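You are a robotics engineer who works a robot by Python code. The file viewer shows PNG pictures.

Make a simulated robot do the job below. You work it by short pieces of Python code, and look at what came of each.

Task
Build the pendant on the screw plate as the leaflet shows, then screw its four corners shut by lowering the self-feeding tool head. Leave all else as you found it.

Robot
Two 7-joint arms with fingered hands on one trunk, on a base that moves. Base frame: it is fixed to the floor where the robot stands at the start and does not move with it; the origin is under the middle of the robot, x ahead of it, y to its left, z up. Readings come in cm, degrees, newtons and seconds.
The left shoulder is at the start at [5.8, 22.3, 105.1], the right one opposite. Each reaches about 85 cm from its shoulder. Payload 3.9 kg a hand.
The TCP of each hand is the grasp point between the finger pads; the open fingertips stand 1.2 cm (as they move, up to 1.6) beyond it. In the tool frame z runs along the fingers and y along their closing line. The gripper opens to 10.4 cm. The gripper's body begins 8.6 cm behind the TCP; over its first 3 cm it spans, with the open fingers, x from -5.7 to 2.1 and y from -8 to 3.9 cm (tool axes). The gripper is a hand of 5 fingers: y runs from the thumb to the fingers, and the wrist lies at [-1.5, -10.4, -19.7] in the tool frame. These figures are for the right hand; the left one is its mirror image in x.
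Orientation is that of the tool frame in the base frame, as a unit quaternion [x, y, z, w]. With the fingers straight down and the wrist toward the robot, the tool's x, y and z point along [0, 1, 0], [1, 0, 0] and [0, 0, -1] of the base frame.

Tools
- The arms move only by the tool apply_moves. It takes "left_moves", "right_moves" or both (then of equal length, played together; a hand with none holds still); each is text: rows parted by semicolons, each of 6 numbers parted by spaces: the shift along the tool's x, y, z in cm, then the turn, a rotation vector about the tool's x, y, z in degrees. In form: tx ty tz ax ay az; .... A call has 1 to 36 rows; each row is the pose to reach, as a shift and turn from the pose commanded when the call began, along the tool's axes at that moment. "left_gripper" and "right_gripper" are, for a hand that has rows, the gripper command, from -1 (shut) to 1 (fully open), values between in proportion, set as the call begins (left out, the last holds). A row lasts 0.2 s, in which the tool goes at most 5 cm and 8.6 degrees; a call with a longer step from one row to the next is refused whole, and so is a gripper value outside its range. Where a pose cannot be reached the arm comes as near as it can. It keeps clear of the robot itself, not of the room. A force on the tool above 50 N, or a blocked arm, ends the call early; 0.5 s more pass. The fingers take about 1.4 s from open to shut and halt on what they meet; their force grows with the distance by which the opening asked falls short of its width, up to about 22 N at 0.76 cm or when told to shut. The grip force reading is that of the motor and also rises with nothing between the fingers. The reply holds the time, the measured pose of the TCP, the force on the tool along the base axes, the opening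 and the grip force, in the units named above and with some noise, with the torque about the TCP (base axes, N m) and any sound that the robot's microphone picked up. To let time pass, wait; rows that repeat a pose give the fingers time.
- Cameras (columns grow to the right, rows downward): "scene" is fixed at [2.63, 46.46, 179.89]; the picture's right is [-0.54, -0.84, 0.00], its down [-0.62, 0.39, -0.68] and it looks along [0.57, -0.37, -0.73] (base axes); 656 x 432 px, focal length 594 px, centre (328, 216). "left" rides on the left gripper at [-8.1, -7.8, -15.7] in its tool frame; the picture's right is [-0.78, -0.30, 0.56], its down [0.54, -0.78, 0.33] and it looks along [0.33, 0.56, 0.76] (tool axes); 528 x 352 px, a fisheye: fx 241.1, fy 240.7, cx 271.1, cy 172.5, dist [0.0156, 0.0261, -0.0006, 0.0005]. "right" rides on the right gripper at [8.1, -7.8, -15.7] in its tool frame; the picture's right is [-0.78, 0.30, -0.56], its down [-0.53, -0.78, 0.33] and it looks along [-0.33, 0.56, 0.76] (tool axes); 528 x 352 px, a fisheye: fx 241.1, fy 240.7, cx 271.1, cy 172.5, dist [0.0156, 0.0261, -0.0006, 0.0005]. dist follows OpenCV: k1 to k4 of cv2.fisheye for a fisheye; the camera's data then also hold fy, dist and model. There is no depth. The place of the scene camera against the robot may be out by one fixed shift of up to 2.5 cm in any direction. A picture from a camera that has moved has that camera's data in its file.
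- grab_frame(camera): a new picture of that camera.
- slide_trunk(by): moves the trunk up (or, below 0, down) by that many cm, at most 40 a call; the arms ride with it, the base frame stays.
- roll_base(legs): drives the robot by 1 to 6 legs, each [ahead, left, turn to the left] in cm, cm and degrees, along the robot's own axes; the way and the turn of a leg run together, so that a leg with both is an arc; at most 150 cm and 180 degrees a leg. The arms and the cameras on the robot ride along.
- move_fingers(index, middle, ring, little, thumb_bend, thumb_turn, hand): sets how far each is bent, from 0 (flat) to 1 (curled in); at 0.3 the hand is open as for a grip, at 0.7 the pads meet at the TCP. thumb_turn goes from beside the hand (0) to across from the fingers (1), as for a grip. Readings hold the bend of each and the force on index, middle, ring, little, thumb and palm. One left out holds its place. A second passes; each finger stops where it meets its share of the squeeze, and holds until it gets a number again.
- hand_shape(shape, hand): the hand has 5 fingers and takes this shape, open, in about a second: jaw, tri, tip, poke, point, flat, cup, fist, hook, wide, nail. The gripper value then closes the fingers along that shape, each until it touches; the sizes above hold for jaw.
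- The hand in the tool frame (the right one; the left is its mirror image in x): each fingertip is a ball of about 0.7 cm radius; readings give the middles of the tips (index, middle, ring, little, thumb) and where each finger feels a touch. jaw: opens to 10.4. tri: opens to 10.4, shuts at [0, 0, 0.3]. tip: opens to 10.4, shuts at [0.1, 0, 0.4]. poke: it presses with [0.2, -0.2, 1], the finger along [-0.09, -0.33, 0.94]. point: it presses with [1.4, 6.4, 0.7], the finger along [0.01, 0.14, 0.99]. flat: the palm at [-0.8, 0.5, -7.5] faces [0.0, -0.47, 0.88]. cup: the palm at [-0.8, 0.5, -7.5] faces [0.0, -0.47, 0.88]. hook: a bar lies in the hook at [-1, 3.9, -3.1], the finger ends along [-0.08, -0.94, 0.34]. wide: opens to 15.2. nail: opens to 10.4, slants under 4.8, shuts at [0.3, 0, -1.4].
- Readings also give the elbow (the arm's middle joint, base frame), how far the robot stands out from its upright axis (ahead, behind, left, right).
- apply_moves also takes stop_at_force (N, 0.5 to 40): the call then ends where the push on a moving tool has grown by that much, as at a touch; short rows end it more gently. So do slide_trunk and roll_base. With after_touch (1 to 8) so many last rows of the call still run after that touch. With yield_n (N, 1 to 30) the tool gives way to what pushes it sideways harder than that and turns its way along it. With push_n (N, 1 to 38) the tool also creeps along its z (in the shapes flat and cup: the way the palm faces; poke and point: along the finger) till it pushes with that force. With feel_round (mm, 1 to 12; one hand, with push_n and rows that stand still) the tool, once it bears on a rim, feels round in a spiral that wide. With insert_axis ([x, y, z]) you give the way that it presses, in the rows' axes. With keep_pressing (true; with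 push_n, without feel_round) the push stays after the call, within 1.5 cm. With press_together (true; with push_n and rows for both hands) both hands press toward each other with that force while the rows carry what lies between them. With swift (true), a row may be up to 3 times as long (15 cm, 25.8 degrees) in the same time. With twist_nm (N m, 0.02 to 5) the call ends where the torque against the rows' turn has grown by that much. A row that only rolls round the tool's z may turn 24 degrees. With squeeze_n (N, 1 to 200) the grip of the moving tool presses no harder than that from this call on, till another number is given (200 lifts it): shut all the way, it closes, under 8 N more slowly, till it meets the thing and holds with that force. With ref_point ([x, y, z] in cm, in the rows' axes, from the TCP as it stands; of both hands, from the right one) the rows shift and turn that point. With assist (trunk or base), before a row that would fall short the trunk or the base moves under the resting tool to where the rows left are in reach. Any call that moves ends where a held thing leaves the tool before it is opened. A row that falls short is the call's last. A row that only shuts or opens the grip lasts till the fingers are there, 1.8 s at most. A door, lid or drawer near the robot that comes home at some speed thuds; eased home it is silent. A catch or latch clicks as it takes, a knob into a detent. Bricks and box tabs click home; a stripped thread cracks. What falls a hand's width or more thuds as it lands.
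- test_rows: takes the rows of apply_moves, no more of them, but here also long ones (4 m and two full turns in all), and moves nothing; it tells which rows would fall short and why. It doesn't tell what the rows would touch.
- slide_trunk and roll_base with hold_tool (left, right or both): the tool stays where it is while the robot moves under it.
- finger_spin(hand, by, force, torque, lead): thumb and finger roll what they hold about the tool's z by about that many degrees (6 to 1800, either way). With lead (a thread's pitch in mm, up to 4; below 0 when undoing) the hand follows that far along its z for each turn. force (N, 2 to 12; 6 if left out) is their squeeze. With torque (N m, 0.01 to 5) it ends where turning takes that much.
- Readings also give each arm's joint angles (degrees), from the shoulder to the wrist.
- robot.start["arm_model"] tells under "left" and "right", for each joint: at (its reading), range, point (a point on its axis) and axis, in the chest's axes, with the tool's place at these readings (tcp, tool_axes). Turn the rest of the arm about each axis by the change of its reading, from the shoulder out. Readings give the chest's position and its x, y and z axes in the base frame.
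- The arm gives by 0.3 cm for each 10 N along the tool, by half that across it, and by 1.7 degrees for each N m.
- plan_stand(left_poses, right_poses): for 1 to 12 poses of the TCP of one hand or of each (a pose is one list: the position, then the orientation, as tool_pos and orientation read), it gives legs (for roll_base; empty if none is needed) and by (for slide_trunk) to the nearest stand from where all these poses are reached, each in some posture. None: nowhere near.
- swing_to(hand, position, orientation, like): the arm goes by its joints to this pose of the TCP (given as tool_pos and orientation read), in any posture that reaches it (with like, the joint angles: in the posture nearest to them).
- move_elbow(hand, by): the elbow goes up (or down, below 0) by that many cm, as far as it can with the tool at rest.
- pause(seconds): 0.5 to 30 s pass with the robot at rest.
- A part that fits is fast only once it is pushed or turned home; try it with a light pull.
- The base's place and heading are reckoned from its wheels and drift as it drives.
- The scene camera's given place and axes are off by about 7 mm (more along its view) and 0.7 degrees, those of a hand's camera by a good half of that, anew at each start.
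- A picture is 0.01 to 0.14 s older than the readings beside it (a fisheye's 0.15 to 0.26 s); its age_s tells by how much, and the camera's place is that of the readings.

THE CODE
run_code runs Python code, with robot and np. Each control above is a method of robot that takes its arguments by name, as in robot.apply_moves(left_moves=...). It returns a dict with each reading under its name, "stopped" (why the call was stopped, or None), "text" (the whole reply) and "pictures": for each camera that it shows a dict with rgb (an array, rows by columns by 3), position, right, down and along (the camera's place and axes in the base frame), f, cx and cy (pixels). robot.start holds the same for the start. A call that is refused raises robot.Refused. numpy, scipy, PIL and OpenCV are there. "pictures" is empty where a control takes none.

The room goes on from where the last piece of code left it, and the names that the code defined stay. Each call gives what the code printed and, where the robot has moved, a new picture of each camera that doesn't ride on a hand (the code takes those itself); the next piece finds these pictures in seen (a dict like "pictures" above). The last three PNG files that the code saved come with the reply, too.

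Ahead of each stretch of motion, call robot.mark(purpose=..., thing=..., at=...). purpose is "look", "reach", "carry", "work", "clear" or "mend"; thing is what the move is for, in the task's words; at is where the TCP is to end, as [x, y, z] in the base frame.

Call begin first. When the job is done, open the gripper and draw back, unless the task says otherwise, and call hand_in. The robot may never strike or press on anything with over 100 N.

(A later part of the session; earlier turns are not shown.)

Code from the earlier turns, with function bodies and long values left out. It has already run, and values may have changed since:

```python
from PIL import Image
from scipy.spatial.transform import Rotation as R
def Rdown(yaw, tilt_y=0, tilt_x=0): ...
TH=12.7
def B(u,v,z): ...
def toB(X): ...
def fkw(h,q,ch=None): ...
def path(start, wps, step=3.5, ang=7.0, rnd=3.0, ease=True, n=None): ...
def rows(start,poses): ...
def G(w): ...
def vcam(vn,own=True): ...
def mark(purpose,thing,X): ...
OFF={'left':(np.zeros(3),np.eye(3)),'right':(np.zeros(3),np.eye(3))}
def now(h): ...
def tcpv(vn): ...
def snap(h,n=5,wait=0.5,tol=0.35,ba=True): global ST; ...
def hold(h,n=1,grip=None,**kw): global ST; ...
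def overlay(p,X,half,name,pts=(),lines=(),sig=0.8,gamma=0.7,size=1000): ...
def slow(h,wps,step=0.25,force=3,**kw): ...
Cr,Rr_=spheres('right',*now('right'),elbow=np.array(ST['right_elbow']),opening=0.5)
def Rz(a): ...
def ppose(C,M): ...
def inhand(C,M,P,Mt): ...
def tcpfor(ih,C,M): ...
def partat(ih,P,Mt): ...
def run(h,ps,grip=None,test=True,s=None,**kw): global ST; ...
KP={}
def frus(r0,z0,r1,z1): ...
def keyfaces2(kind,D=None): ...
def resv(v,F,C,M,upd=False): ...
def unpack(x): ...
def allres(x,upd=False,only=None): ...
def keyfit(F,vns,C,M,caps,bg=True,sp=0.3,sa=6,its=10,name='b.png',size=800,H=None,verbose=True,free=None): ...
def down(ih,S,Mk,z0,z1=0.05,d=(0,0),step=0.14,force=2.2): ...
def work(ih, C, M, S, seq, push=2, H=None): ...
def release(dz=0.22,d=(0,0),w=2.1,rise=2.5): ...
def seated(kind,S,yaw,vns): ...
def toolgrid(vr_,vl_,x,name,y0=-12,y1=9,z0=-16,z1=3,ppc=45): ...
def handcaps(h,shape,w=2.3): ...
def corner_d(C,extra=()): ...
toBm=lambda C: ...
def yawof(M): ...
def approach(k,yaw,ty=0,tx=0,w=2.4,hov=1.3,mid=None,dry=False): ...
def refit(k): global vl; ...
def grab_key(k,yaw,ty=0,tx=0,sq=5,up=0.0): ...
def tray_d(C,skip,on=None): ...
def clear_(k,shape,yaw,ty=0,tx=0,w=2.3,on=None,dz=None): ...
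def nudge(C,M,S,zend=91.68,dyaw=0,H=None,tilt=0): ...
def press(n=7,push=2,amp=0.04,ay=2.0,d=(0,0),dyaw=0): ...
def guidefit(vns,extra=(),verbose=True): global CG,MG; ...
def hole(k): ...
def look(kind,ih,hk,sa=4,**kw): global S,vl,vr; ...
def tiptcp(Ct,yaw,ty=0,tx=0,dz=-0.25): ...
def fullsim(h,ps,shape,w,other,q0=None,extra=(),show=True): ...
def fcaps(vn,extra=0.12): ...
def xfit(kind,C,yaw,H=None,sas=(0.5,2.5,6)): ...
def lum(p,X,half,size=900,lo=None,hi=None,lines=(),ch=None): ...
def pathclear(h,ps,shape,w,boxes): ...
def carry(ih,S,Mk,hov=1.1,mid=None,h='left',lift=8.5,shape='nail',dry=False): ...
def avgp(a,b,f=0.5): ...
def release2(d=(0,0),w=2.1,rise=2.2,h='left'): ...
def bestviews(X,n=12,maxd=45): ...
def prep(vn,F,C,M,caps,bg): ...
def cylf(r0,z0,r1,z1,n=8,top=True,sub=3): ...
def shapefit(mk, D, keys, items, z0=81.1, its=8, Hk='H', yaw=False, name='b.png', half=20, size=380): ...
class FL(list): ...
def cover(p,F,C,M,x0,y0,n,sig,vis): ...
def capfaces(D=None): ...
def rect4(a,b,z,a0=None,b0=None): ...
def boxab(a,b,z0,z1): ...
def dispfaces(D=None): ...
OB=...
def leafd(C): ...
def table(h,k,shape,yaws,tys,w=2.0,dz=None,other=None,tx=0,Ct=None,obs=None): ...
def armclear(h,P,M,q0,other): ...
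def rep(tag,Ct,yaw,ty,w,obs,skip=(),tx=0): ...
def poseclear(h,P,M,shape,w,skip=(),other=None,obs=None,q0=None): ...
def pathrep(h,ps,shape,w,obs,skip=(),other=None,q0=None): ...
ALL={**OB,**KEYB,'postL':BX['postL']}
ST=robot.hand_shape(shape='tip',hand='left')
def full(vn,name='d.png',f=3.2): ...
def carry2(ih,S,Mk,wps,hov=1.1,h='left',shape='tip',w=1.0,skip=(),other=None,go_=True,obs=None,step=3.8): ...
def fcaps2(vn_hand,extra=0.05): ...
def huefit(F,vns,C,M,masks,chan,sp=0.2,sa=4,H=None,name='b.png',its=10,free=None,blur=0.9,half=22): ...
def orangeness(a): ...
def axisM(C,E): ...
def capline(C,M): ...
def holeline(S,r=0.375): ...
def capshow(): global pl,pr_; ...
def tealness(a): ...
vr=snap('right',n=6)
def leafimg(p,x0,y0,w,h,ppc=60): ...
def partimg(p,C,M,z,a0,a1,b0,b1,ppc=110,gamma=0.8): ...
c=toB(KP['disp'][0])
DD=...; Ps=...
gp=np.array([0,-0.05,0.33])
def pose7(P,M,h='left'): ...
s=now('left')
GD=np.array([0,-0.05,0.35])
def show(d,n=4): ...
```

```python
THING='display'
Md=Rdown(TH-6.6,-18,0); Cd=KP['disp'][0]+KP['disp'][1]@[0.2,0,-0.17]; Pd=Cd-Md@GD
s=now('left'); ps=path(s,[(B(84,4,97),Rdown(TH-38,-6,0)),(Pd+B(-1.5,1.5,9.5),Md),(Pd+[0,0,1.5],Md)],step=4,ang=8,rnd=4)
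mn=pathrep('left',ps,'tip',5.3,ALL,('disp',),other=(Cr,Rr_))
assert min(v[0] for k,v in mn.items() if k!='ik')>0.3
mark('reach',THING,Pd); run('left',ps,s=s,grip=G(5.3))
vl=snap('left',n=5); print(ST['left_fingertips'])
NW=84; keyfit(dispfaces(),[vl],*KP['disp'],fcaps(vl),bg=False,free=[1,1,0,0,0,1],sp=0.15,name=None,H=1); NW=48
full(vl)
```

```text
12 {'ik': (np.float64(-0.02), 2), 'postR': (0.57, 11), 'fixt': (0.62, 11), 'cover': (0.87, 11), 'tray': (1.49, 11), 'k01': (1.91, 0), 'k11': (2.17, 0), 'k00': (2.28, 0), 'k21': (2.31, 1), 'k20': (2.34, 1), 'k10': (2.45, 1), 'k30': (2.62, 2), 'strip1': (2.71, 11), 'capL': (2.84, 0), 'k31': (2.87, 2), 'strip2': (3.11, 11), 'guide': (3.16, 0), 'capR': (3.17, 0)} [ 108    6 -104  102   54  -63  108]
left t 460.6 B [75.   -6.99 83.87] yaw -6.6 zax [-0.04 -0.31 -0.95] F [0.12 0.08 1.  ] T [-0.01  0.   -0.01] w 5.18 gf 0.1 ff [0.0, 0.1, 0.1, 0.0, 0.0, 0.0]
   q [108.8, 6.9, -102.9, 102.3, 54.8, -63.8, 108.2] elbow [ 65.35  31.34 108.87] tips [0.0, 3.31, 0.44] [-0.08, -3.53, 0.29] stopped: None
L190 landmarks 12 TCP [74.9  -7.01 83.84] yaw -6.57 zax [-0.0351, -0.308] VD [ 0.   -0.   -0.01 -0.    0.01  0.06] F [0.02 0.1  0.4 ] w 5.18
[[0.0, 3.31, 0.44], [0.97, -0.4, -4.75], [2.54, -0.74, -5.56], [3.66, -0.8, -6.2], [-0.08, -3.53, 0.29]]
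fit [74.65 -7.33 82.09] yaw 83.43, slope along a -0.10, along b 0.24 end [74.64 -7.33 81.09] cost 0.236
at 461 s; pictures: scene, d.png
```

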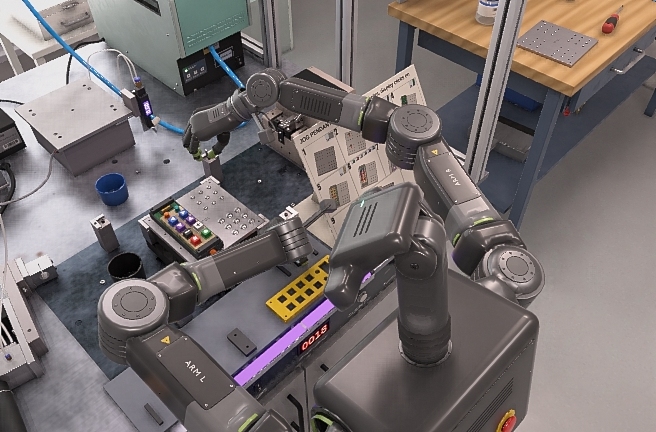

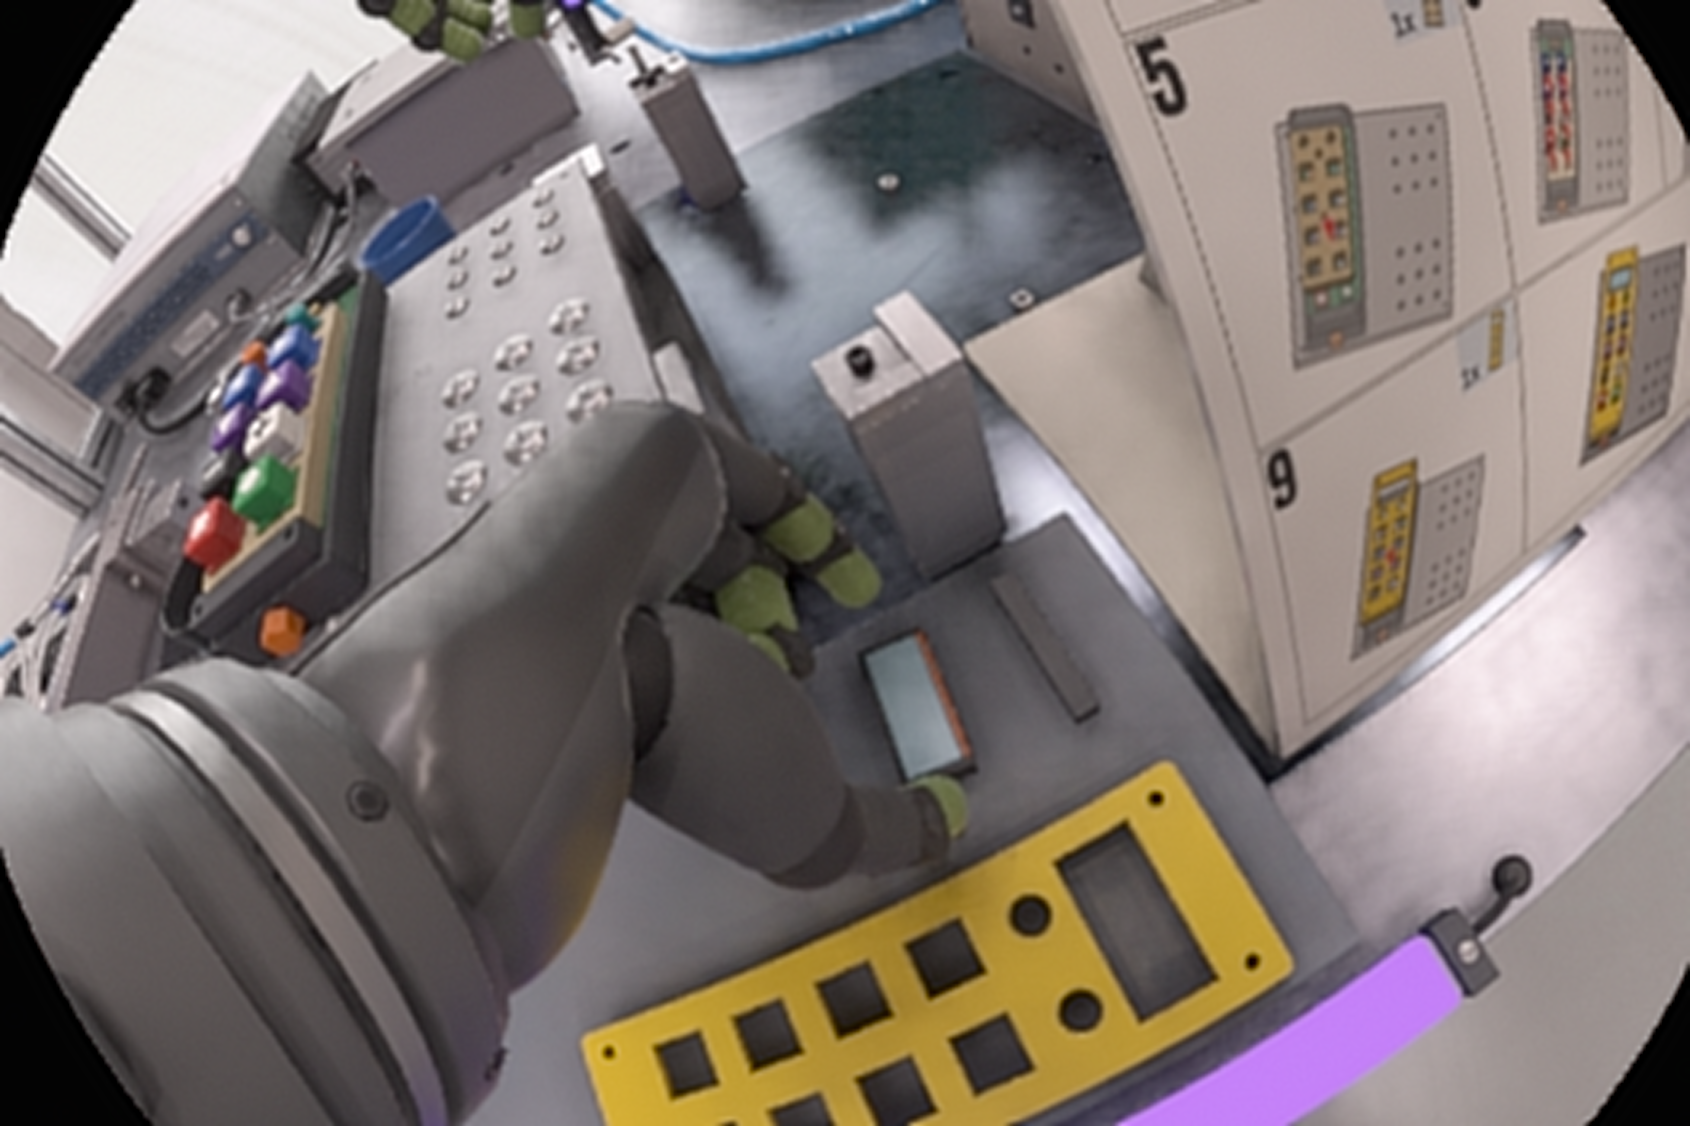

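```python
GD=np.array([-0.03,-0.1,0.36]); Pd=Cd+B(-0.02,0,0)-Md@GD
slow('left',[(Pd,Md)],step=0.4,force=2.5)
hold('left',1,grip=-1,squeeze_n=6)
vl=snap('left',n=4); print(ST['left_finger forces'],ST['left_fingertips'][0],ST['left_fingertips'][4],ST.get('left_touch'))
NW=84; C,M=keyfit(dispfaces(),[vl],*KP['disp'],fcaps(vl),bg=False,free=[1,1,0,0,0,1],sp=0.15,name=None,H=1); NW=48
def wire(F,C,M,p): return [np.vstack([C+pg@M.T,C+M@pg[0]]) for pg,nn in F if (M@nn)@(p['position']-C-M@pg.mean(0))>0.5]
overlay(vcam(vl),C,45,'c.png',lines=wire(dispfaces(),C,M,vcam(vl)),gamma=0.6);
```

```text
left t 462.8 B [74.8  -7.1  82.31] yaw -6.6 zax [-0.04 -0.31 -0.95] F [ 0.29 -0.07  0.2 ] T [-0.02 -0.01 -0.04] w 5.19 gf 0.2 ff [0.0, 0.0, 0.0, 0.0, 0.8, 0.1]
   q [107.1, 6.3, -104.6, 101.6, 52.6, -62.6, 109.5] elbow [ 65.27  30.72 108.26] tips [0.0, 3.31, 0.44] [-0.08, -3.53, 0.29] stopped: stopped in row 4 (left hand): the force on the tool changed by as much as was asked; the commanded pose now lies on the row's line, as far along as the tool got
["left joints allow a turn about the tool's z of: [160.0, -120.0]", "stopped in row 4 (left hand): the force on the tool changed by as much as was asked; the commanded pose now lies on the row's line, as far along as the tool got"]
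left t 464.1 B [74.77 -7.1  82.32] yaw -6.6 zax [-0.04 -0.31 -0.95] F [ 1.08 -0.65  1.7 ] T [0.02 0.05 0.01] w 3.84 gf 2.9 ff [5.5, 0.1, 0.1, 0.0, 6.1, 0.1]
   q [107.1, 6.2, -104.6, 101.7, 52.6, -62.7, 109.6] elbow [ 65.09  30.74 108.43] tips [0.03, 2.55, 0.36] [-0.08, -2.77, 0.34] stopped: None
L191 landmarks 13 TCP [74.82 -7.12 82.37] yaw -6.63 zax [-0.0361, -0.3083] VD [-0.   -0.05  0.02 -0.02  0.03  0.05] F [0.51 0.91 1.  ] w 4.05
[3.1, 0.1, 0.0, 0.0, 4.5, 0.1] [0.03, 2.55, 0.36] [-0.01, -2.96, 0.29] [[0.01, 2.15, 0.49], None, None, None, [0.17, -2.58, 0.7]]
fit [74.64 -7.28 82.09] yaw 83.50, slope along a 0.02, along b 0.17 end [74.63 -7.28 81.09] cost 0.262
at 465 s; pictures: scene, c.png
```

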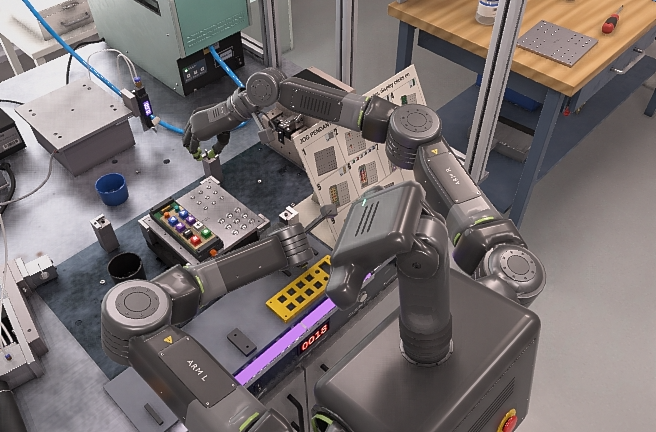

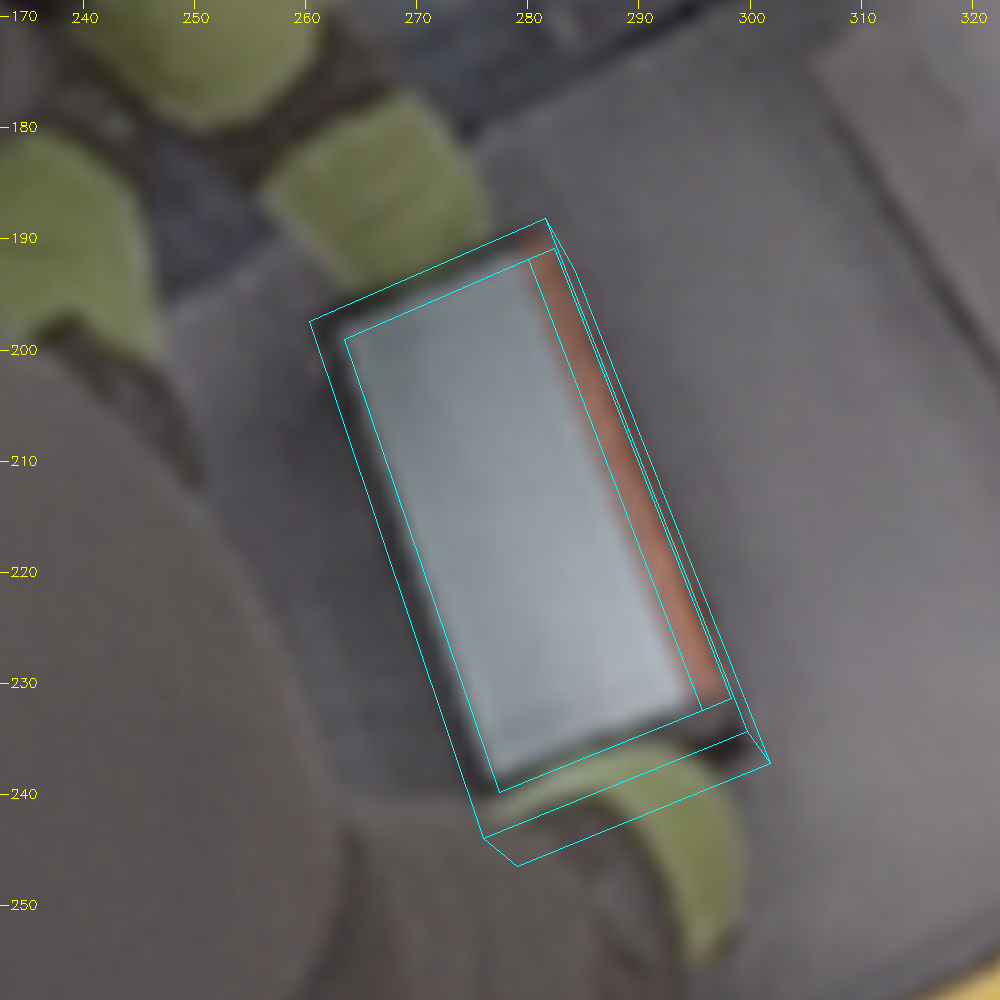

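```python
P,Mt=tcpv(vl); ih=inhand(*KP['disp'],P,Mt); print(ih[0])
Cn=B(72.9,8.5,82.09); Mn=Rz(-23.4)@KP['disp'][1]; Pn,Mtn=tcpfor(ih,Cn,Mn)
s=now('left'); ps=[s,(P+[0,0,0.5],Mt),(P+B(-0.1,0.1,1.3),Mt)]
ps+=path(ps[-1],[(P+B(-0.6,2.5,2.2),Mt),(Pn+B(0,-1,2.0),Mtn),(Pn+[0,0,0.5],Mtn)],step=3,ang=7,rnd=1.5)
mn=pathrep('left',ps[1:],'tip',4.1,ALL,('disp',),other=(Cr,Rr_))
mark('carry',THING,Pn); run('left',ps,s=s)
print(ST['left_finger forces'],ST.get('left_touch'))
slow('left',[(Pn-[0,0,0.1],Mtn)],step=0.3,force=2)
print(ST['left_finger forces'],ST.get('left_touch'))
vl=snap('left',n=4,wait=0.5)
NW=84; C,M=keyfit(dispfaces(),[vl],*partat(ih,*tcpv(vl)),fcaps(vl),bg=False,sp=0.15,sa=4,name=None,H=1); NW=48
overlay(vcam(vl),C,45,'c.png',lines=wire(dispfaces(),C,M,vcam(vl)),gamma=0.6);
```

```text
[-0.13 -0.11  0.34]
10 {'ik': (np.float64(-0.02), 2), 'fixt': (0.59, 9), 'postR': (0.59, 0), 'tray': (0.61, 0), 'cover': (1.07, 0), 'postL': (1.3, 9), 'strip1': (1.79, 3), 'holder': (2.05, 9), 'strip2': (2.67, 0)} [ 112   38 -111  117   67  -38   68]
left t 468.1 B [73.08  8.66 82.94] yaw -29.7 zax [-0.15 -0.27 -0.95] F [-0.35  0.28  0.  ] T [-0.03 -0.04  0.02] w 3.86 gf 2.9 ff [5.3, 0.0, 0.1, 0.1, 5.2, 0.0]
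   q [110.9, 38.5, -110.3, 117.5, 65.2, -39.5, 69.2] elbow [ 59.33  48.35 109.76] tips [0.03, 2.55, 0.36] [-0.01, -2.96, 0.29] stopped: None
[5.3, 0.0, 0.1, 0.1, 5.2, 0.0] [[-0.01, 2.13, 0.44], None, None, None, [0.03, -2.33, 0.43]]
left t 469.6 B [73.02  8.65 82.34] yaw -30.3 zax [-0.16 -0.27 -0.95] F [-0.13 -0.59  1.3 ] T [0.03 0.02 0.  ] w 4.06 gf 3.5 ff [3.3, 0.1, 0.0, 0.1, 4.3, 0.0]
   q [110.1, 38.6, -110.6, 116.8, 65.8, -38.5, 67.7] elbow [ 59.05  48.39 109.24] tips [0.03, 2.55, 0.36] [-0.01, -2.96, 0.29] stopped: stopped in row 3 (left hand): the force on the tool changed by as much as was asked; the commanded pose now lies on the row's line, as far along as the tool got
["left joints allow a turn about the tool's z of: [10.0, -170.0]", "stopped in row 3 (left hand): the force on the tool changed by as much as was asked; the commanded pose now lies on the row's line, as far along as the tool got"]
[3.3, 0.1, 0.0, 0.1, 4.3, 0.0] [[0.03, 2.13, 0.4], None, None, None, [0.11, -2.51, 0.45]]
L192 landmarks 22 TCP [73.01  8.71 82.4 ] yaw -30.35 zax [-0.1606, -0.2708] VD [ 0.01  0.04 -0.05  0.    0.04 -0.01] F [ 0.29 -0.07  1.  ] w 3.99
fit [72.95  8.57 81.91] yaw 59.51, slope along a 2.77, along b -0.44 end [72.99  8.6  80.91] cost 0.284
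at 470 s; pictures: scene, c.png
```

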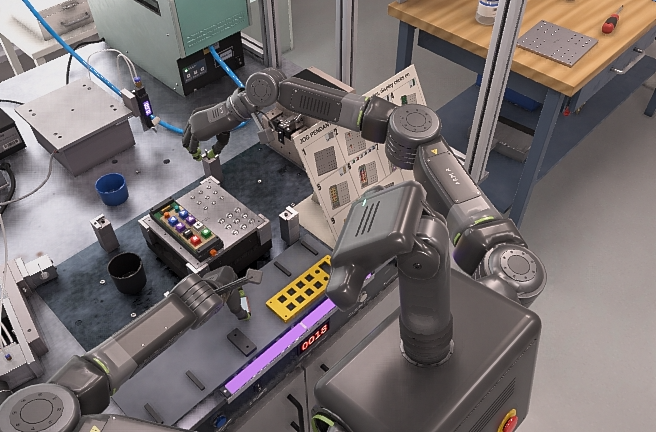

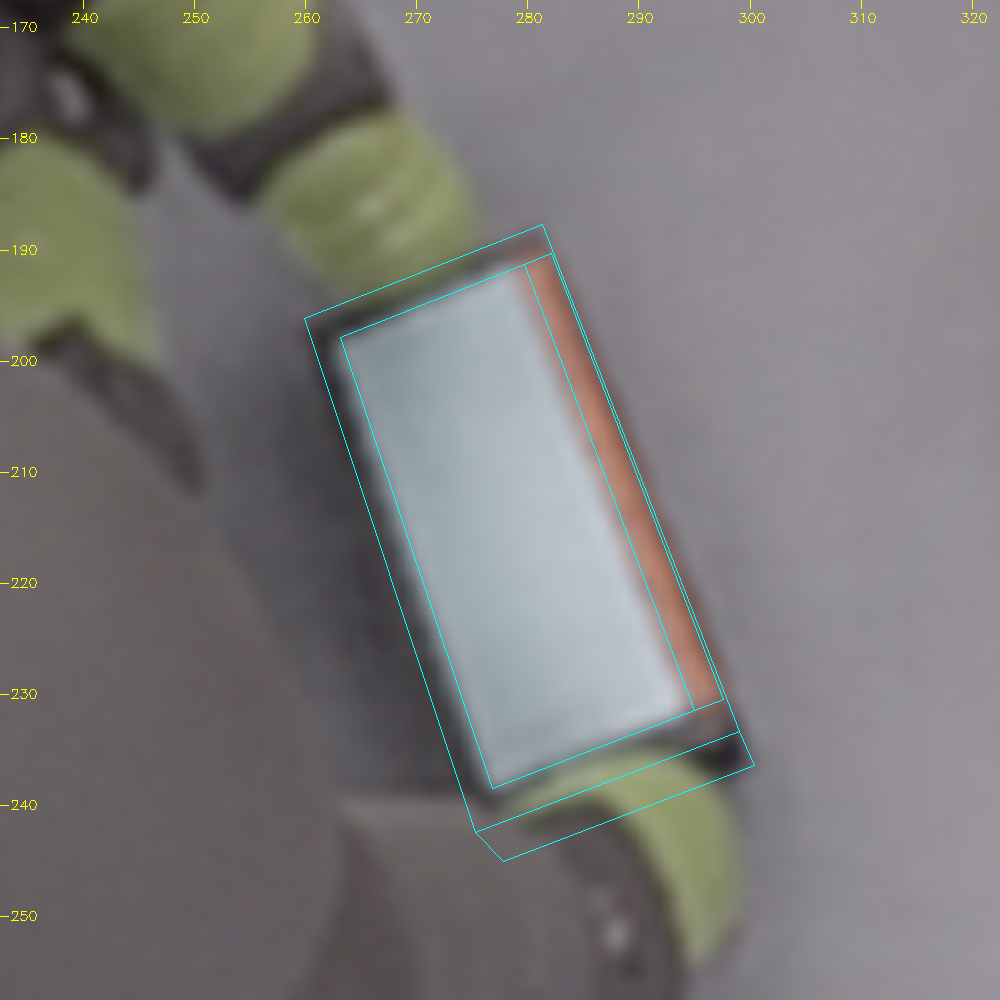

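```python
KP['disp']=(B(72.92,8.55,82.09),Rz(TH+59.7)); OB['disp']=ALL['disp']=((-1.0,-2.2,-1),(1.0,2.2,0),*KP['disp'])
s=now('left'); P,Mt=s; c0=P+Mt@GD; c1=KP['disp'][0]+KP['disp'][1]@[0.15,0,0.25]
ps=[(P+[0,0,0.05],Mt),(P+[0,0,0.15],Mt)]
for f in (0.08,0.24,0.41,0.58,0.75,0.91,1.0):
    M=Rdown(TH-30.3,-18+44*f,0); ps.append((c1-M@GD,M))
pathrep('left',ps[2:],'tip',5.3,ALL,('disp',),other=(Cr,Rr_))
mark('reach',THING,ps[-1][0]-[0,0,0.3]); run('left',ps,s=s,grip=G(5.3),squeeze_n=200)
vl=snap('left',n=5)
NW=84; C,M=keyfit(dispfaces(),[vl],*KP['disp'],fcaps(vl),bg=False,free=[1,1,0,0,0,1],sp=0.15,name=None,H=1); NW=48
KP['disp']=(C,M)
overlay(vcam(vl),C,45,'c.png',lines=wire(dispfaces(),C,M,vcam(vl)),gamma=0.6); print(ST['left_fingertips'])
```

```text
7 {'ik': (np.float64(-0.0), 6), 'tray': (0.41, 0), 'fixt': (0.79, 0), 'holder': (1.58, 0), 'postL': (1.72, 0)} [ 120   12 -117  119   53  -77   79]
left t 473.1 B [73.07  8.53 82.71] yaw -30.0 zax [ 0.22  0.38 -0.9 ] F [ 0.34  1.05 -1.4 ] T [ 0.03 -0.04  0.  ] w 5.4 gf 0.1 ff [0.0, 0.1, 0.0, 0.0, 0.0, 0.0]
   q [119.9, 11.3, -116.2, 119.0, 53.6, -77.6, 78.7] elbow [ 63.2   34.16 115.36] tips [0.09, 3.47, 0.4] [-0.04, -3.47, 0.35] stopped: None
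L193 landmarks 12 TCP [73.    8.46 82.7 ] yaw -30.09 zax [0.2194, 0.3835] VD [ 0.03 -0.01 -0.02 -0.02 -0.01 -0.02] F [ 0.37 -0.19 -0.5 ] w 5.4
fit [72.84  8.58 82.1 ] yaw 61.35, slope along a 0.28, along b 0.70 end [72.84  8.59 81.1 ] cost 0.149
[[0.09, 3.47, 0.4], [0.86, -0.31, -4.69], [2.57, -0.63, -5.43], [3.61, -0.8, -6.13], [-0.04, -3.47, 0.35]]
at 474 s; pictures: scene, c.png
```

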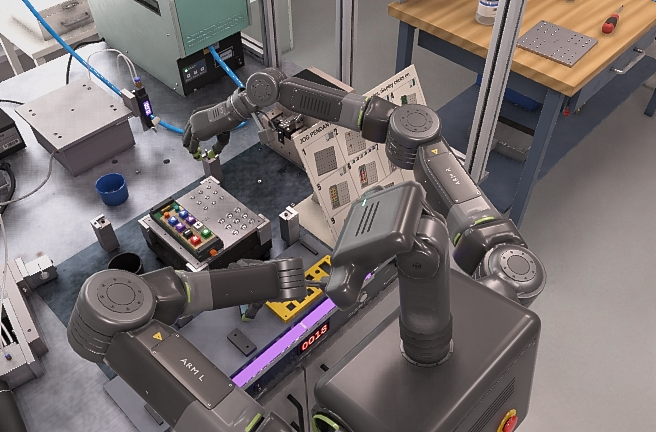

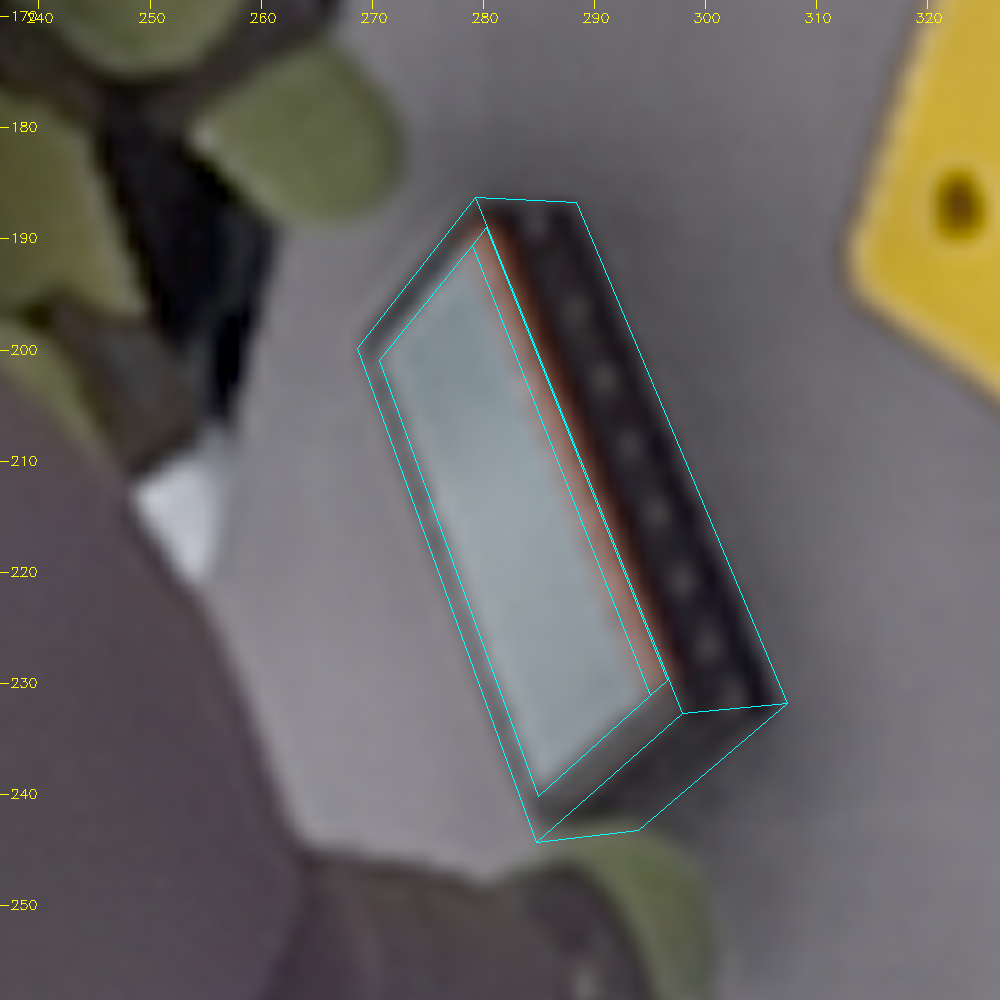

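```python
Md=Rdown(toB and TH+61.35-90,26,0); GD=np.array([0,-0.08,0.35])
Pd=KP['disp'][0]+KP['disp'][1]@[0.15,0,-0.1]-Md@GD
slow('left',[(Pd,Md)],step=0.25,force=2.5)
hold('left',1,grip=-1,squeeze_n=9)
vl=snap('left',n=5,wait=0.8); print(ST['left_finger forces'],ST['left_fingertips'][0],ST['left_fingertips'][4],ST.get('left_touch'))
NW=84; C,M=keyfit(dispfaces(),[vl],*KP['disp'],fcaps(vl),bg=False,free=[1,1,0,0,0,1],sp=0.15,name=None,H=1)
overlay(vcam(vl),C,45,'c.png',lines=wire(dispfaces(),C,M,vcam(vl)),gamma=0.6)
ih=inhand(C,M,*tcpv(vl)); print(ih[0])
CN=dict(a=0.45,b=1.4,H=0.7,hb=0.3,ga=0.12,gb=1.0,go=0.0)
def connfaces(D=None):
    D=D or CN; g=[(pg+[D['go'],0,0],n) for pg,n in boxab(D['ga'],D['gb'],-D['H']+D['hb'],0)]
    return boxab(D['a'],D['b'],-D['H'],-D['H']+D['hb'])+g
NW=56
CN,Ps=shapefit(connfaces,CN,['a','b','H','hb','ga','gb'],[[97.72,7.74,0,['L147','L130','L156','R164','R188','R177','L101','L94']]],z0=90.7,yaw=True,name='b.png',half=24,size=470,its=12); NW=48
CONN=Ps[0]
```

```text
left t 474.9 B [72.88  8.42 82.27] yaw -28.5 zax [ 0.21  0.38 -0.9 ] F [ 0.11 -0.43 -0.3 ] T [0.01 0.04 0.  ] w 5.35 gf 0.0 ff [0.1, 0.1, 0.1, 0.0, 0.8, 0.0]
   q [119.3, 10.7, -116.2, 118.8, 53.5, -78.8, 80.5] elbow [ 63.66  33.84 114.89] tips [0.09, 3.47, 0.4] [0.16, -3.47, 0.29] stopped: stopped in row 2 (left hand): the force on the tool changed by as much as was asked; the commanded pose now lies on the row's line, as far along as the tool got
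["left joints allow a turn about the tool's z of: [220.0, -110.0]", "stopped in row 2 (left hand): the force on the tool changed by as much as was asked; the commanded pose now lies on the row's line, as far along as the tool got"]
left t 476.7 B [72.92  8.55 82.33] yaw -29.1 zax [ 0.21  0.38 -0.9 ] F [ 0.03 -0.31  2.  ] T [-0.01 -0.05 -0.02] w 3.97 gf 8.5 ff [7.9, 0.0, 0.0, 0.0, 6.2, 0.1]
   q [119.3, 11.0, -116.3, 118.9, 53.2, -78.4, 79.9] elbow [ 63.6   33.73 114.96] tips [-0.17, 2.59, 0.45] [0.03, -2.91, 0.33] stopped: None
L194 landmarks 12 TCP [72.9   8.54 82.36] yaw -29.03 zax [0.2139, 0.3821] VD [ 0.01 -0.04 -0.03 -0.    0.01  0.02] F [-0.1 -0.9  2.9] w 3.84
[9.0, 0.0, 0.0, 0.0, 11.7, 0.1] [-0.05, 2.64, 0.36] [-0.08, -2.78, 0.33] [[0.01, 2.11, 0.42], None, None, None, [-0.11, -2.53, 0.51]]
fit [72.84  8.64 82.1 ] yaw 62.14, slope along a 0.29, along b 0.76 end [72.83  8.65 81.1 ] cost 0.114
[-0.06 -0.1   0.26]
{'a': 0.459, 'b': 1.44, 'H': 0.687, 'hb': 0.249, 'ga': 0.178, 'gb': 1.018, 'go': 0.0} ['[97.79  7.78 91.39] yaw 0.72, slope along a 0.00, along b 0.00'] 0.2509032119624185
at 477 s; pictures: scene, c.png, b.png
```

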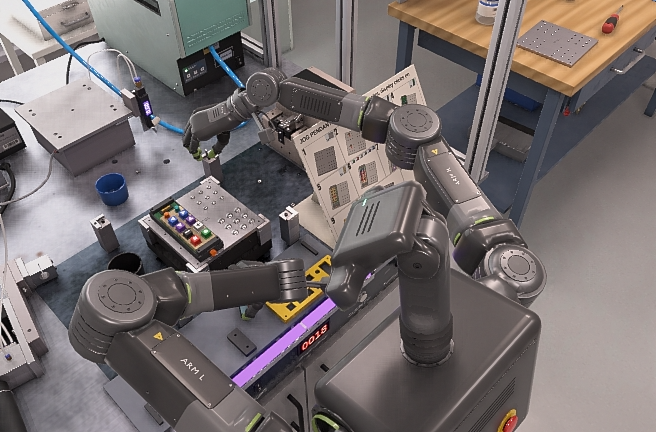

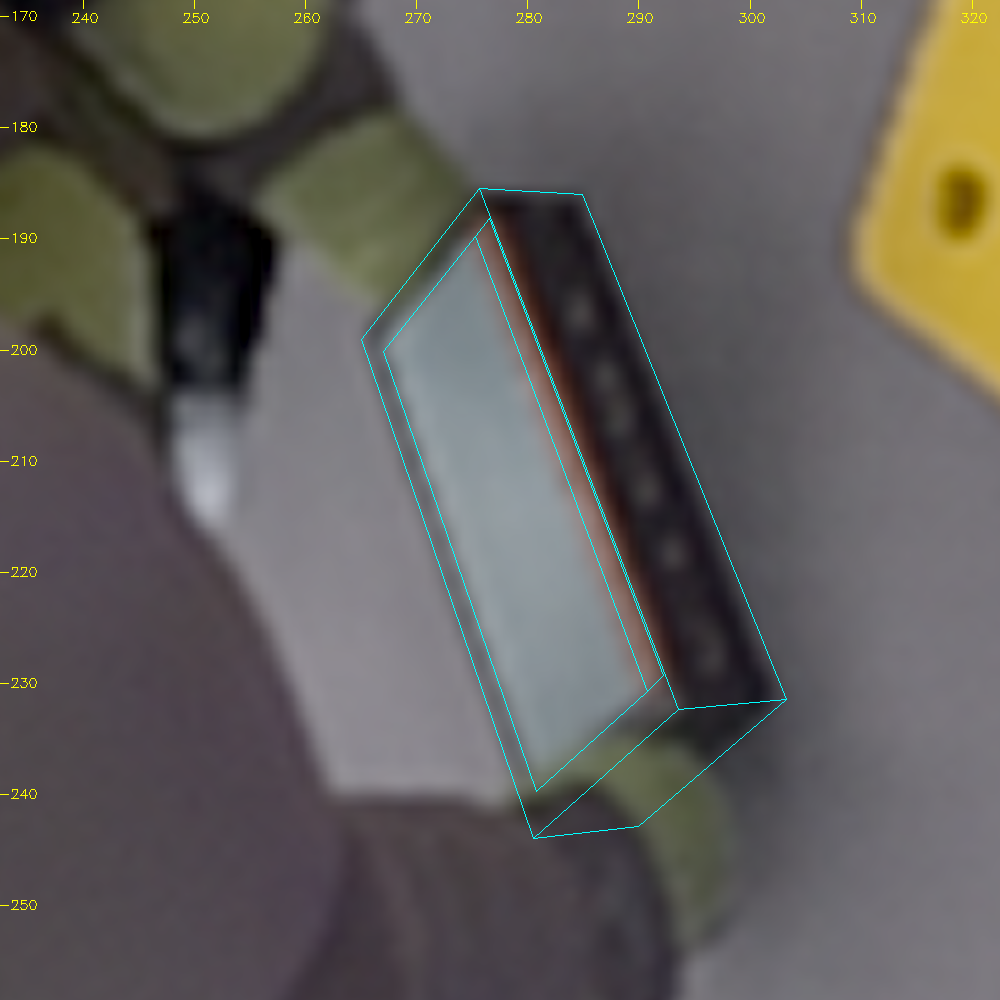

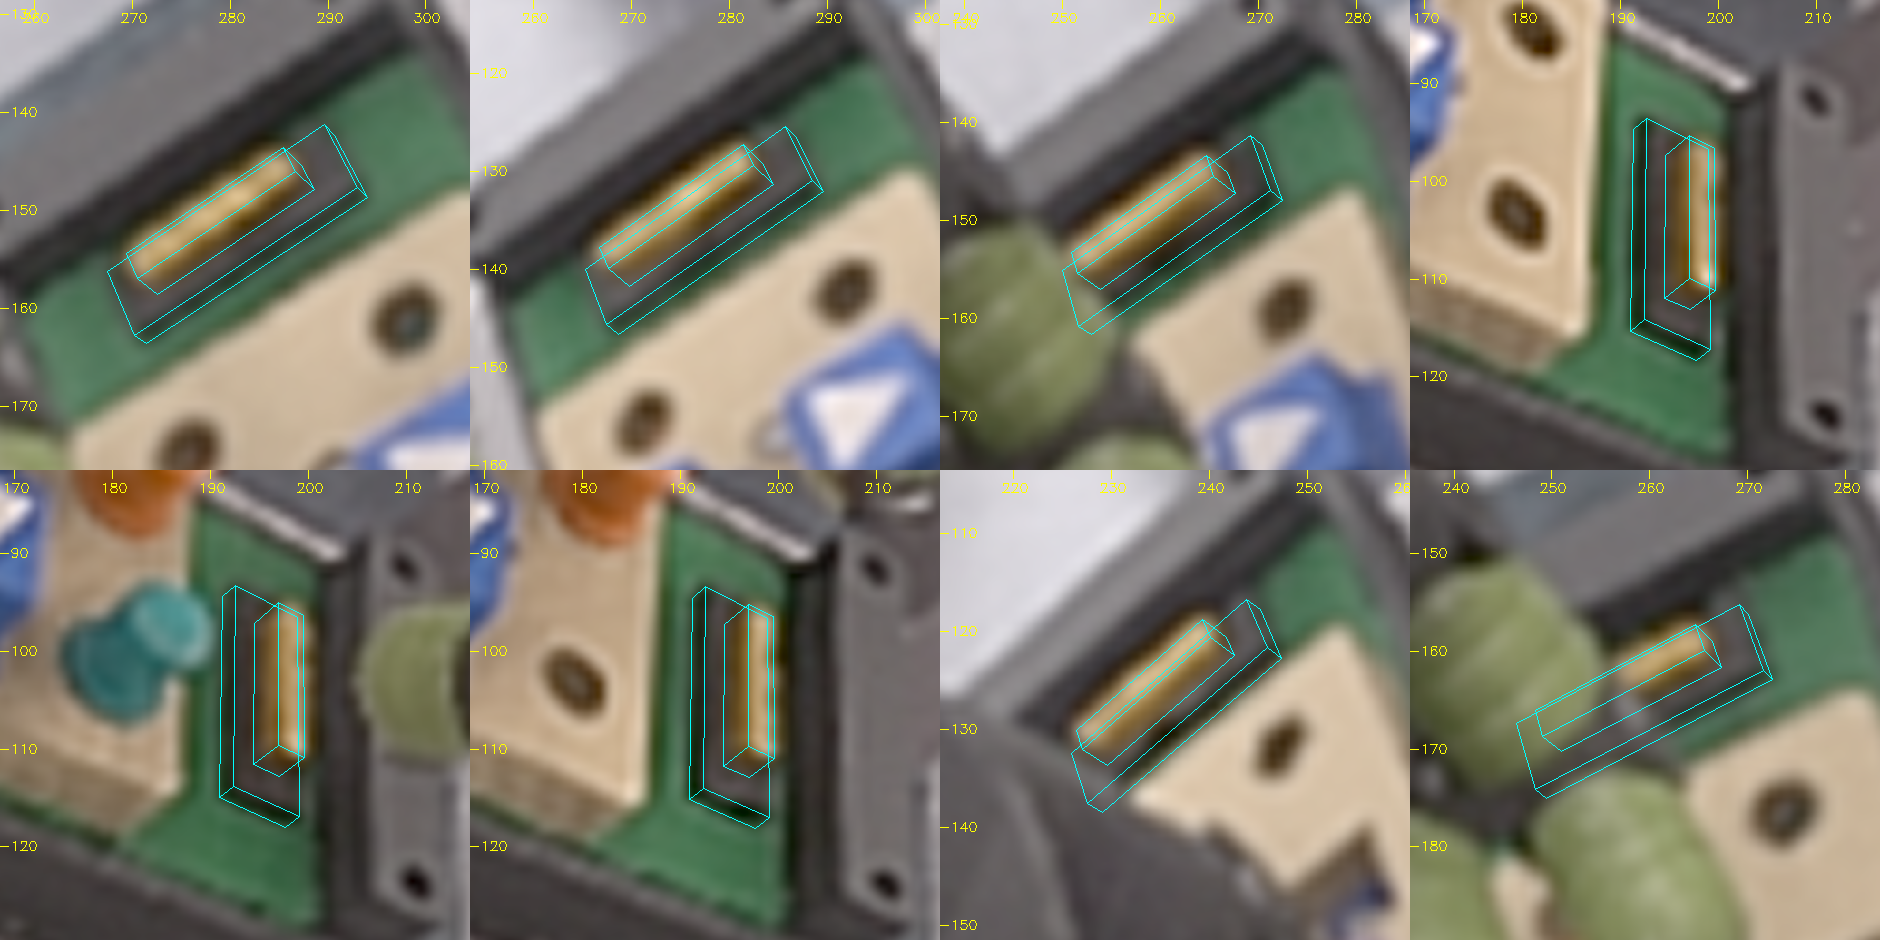

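```python
S=B(97.39,7.77,92.0); ALL.pop('disp'); OB.pop('disp'); P,M=now('left')
ps=carry2(ih,S,Rz(TH+0.1),[(P+B(0,0,1.2),0),(P+B(0.5,0,9),0.2),(B(81,8,96.5),0.55),(B(92,7.8,96.8),0.95)],other=(Cr,Rr_),hov=0.95,w=4.0,go_=False)
s=now('left'); ps=[(P+[0,0,0.4],M)]+ps
mark('carry',THING,ps[-1][0]-[0,0,0.95]); run('left',ps,s=s)
def dlook(sa=3):
    global vl,vr,NW,ih
    vl=snap('left',n=5); vr=snap('right',n=5,wait=0); print(ST['left_finger forces'],ST['left_mean force'],ST.get('left_touch'))
    I,T=fcaps2(vl); NW=84; C,M=keyfit(dispfaces(),[vl,vr],*partat(ih,*tcpv(vl)),I+T,bg=False,sp=0.15,sa=sa,name=None,H=1); NW=48
    ih=inhand(C,M,*tcpv(vl)); print('in hand',ih[0])
    Image.fromarray(np.hstack([overlay(vcam(v),C,40,None,lines=wire(dispfaces(),C,M,vcam(v)),gamma=0.6,size=950) for v in (vl,vr)])).save('b.png')
    return C,M
C,M=dlook()
```

```text
15 {'ik': (np.float64(-0.01), 12), 'wall': (0.81, 14), 'guide': (0.92, 14), 'capL': (1.01, 14), 'capR': (1.1, 14), 'tray': (1.58, 0), 'holder': (2.44, 0), 'k01': (2.51, 10), 'k00': (2.62, 10), 'fixt': (2.72, 14), 'k30': (2.75, 6), 'k31': (2.79, 7), 'k20': (2.85, 7), 'k11': (2.86, 9), 'k21': (2.87, 8), 'k10': (2.94, 8)} [107  13 -91  49 116 -55 -70]
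left t 481.7 B [97.41  7.88 93.25] yaw -90.7 zax [ 0.43 -0.02 -0.9 ] F [-0.16 -0.27 -0.2 ] T [-0.   -0.02  0.01] w 3.96 gf 4.4 ff [3.9, 0.0, 0.0, 0.0, 3.8, 0.0]
   q [107.1, 13.8, -90.5, 50.4, 115.2, -54.8, -68.1] elbow [ 64.73  35.28 108.74] tips [-0.05, 2.64, 0.36] [-0.01, -2.93, 0.33] stopped: None
L195 landmarks 8 TCP [97.39  7.86 93.21] yaw -90.80 zax [0.4349, -0.0174] VD [ 0.    0.05  0.02  0.01  0.   -0.01] F [ 0.26 -0.67 -0.3 ] w 3.96
R196 landmarks 5 TCP [100.67  -5.64  96.26] yaw 63.46 zax [0.3389, 0.0621] VD [ 0.01 -0.05  0.02 -0.01  0.01  0.01] F [0.67 0.26 0.1 ] w 1.15
[3.9, 0.1, 0.1, 0.0, 3.8, 0.0] [-0.02, -0.35, 0.14] [[0.03, 2.11, 0.42], None, None, None, [-0.05, -2.3, 0.4]]
fit [97.53  7.91 92.81] yaw -0.32, slope along a 0.71, along b -0.73 end [97.55  7.9  91.81] cost 0.256
in hand [-0.04 -0.06  0.41]
at 482 s; pictures: scene, b.png
```

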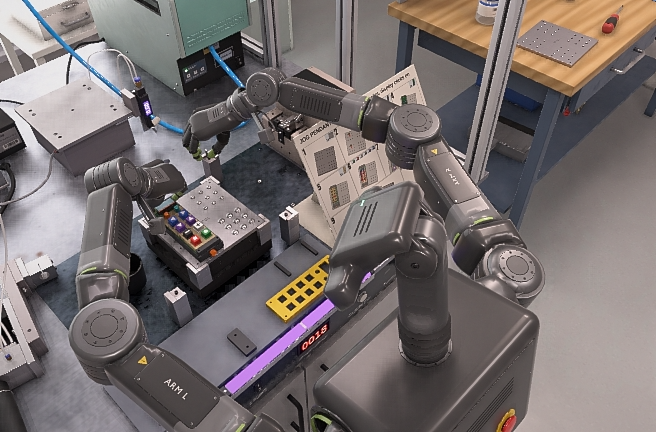

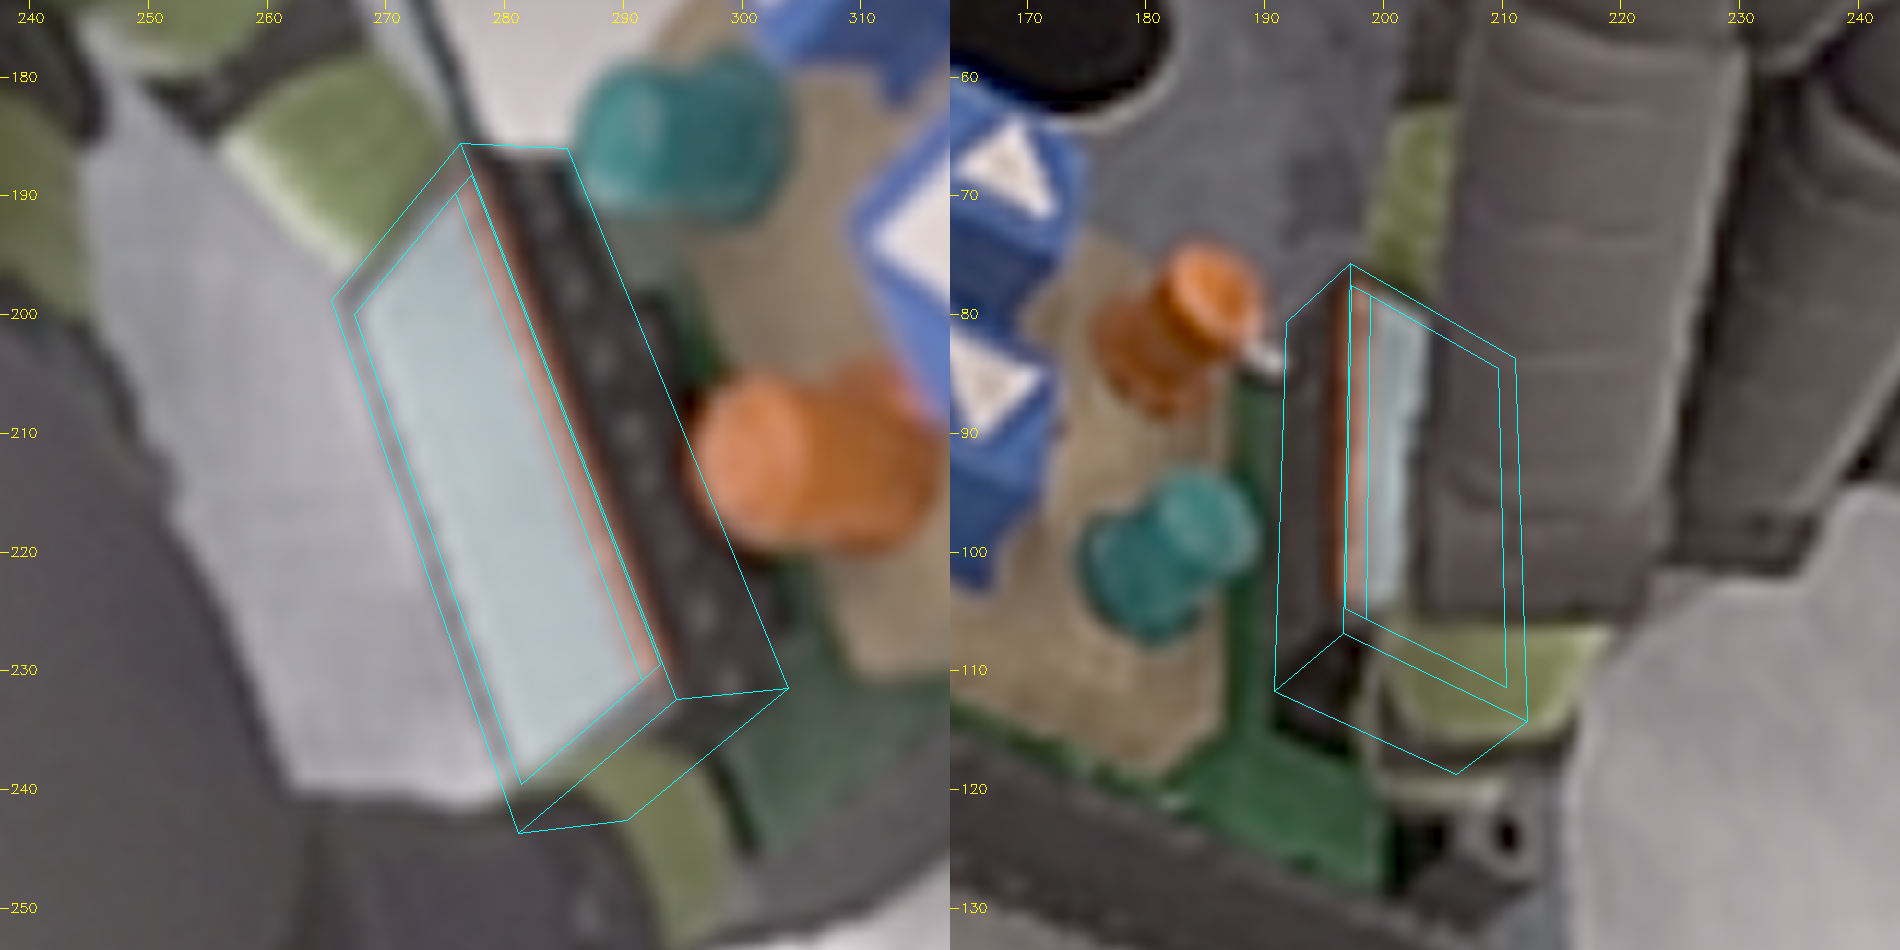

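```python
ih0=(np.array([-0.06,-0.1,0.26]),ih[1]); C0,M0=partat(ih0,*tcpv(vl)); print(ppose(C0,M0))
I,T=fcaps2(vl); NW=84
for sp in (0.03,0.06): C,M=keyfit(dispfaces(),[vl,vr],C0,M0,I+T,bg=False,sp=sp,sa=2,name=None,H=1)
keyfit(dispfaces(),[vl],C0,M0,I+T,bg=False,sp=0.06,sa=2,name=None,H=1)
NW=48
Image.fromarray(np.hstack([overlay(vcam(vr),C0+B(-1,0,-0.4),26,None,lines=wire(dispfaces(),c,m,vcam(vr)),gamma=0.55,size=950) for c,m in ((C0,M0),(C,M))])).save('b.png')
```

```text
[97.45  7.96 92.94] yaw -0.32, slope along a 0.71, along b -0.73
fit [97.47  7.97 92.87] yaw 0.12, slope along a 0.58, along b -0.24 end [97.48  7.96 91.87] cost 0.255
fit [97.5   7.94 92.85] yaw -0.50, slope along a 0.57, along b -0.69 end [97.51  7.92 91.85] cost 0.257
fit [97.36  8.03 92.95] yaw 1.99, slope along a 0.08, along b 1.18 end [97.36  8.05 91.95] cost 0.244
at 482 s; pictures: b.png
```

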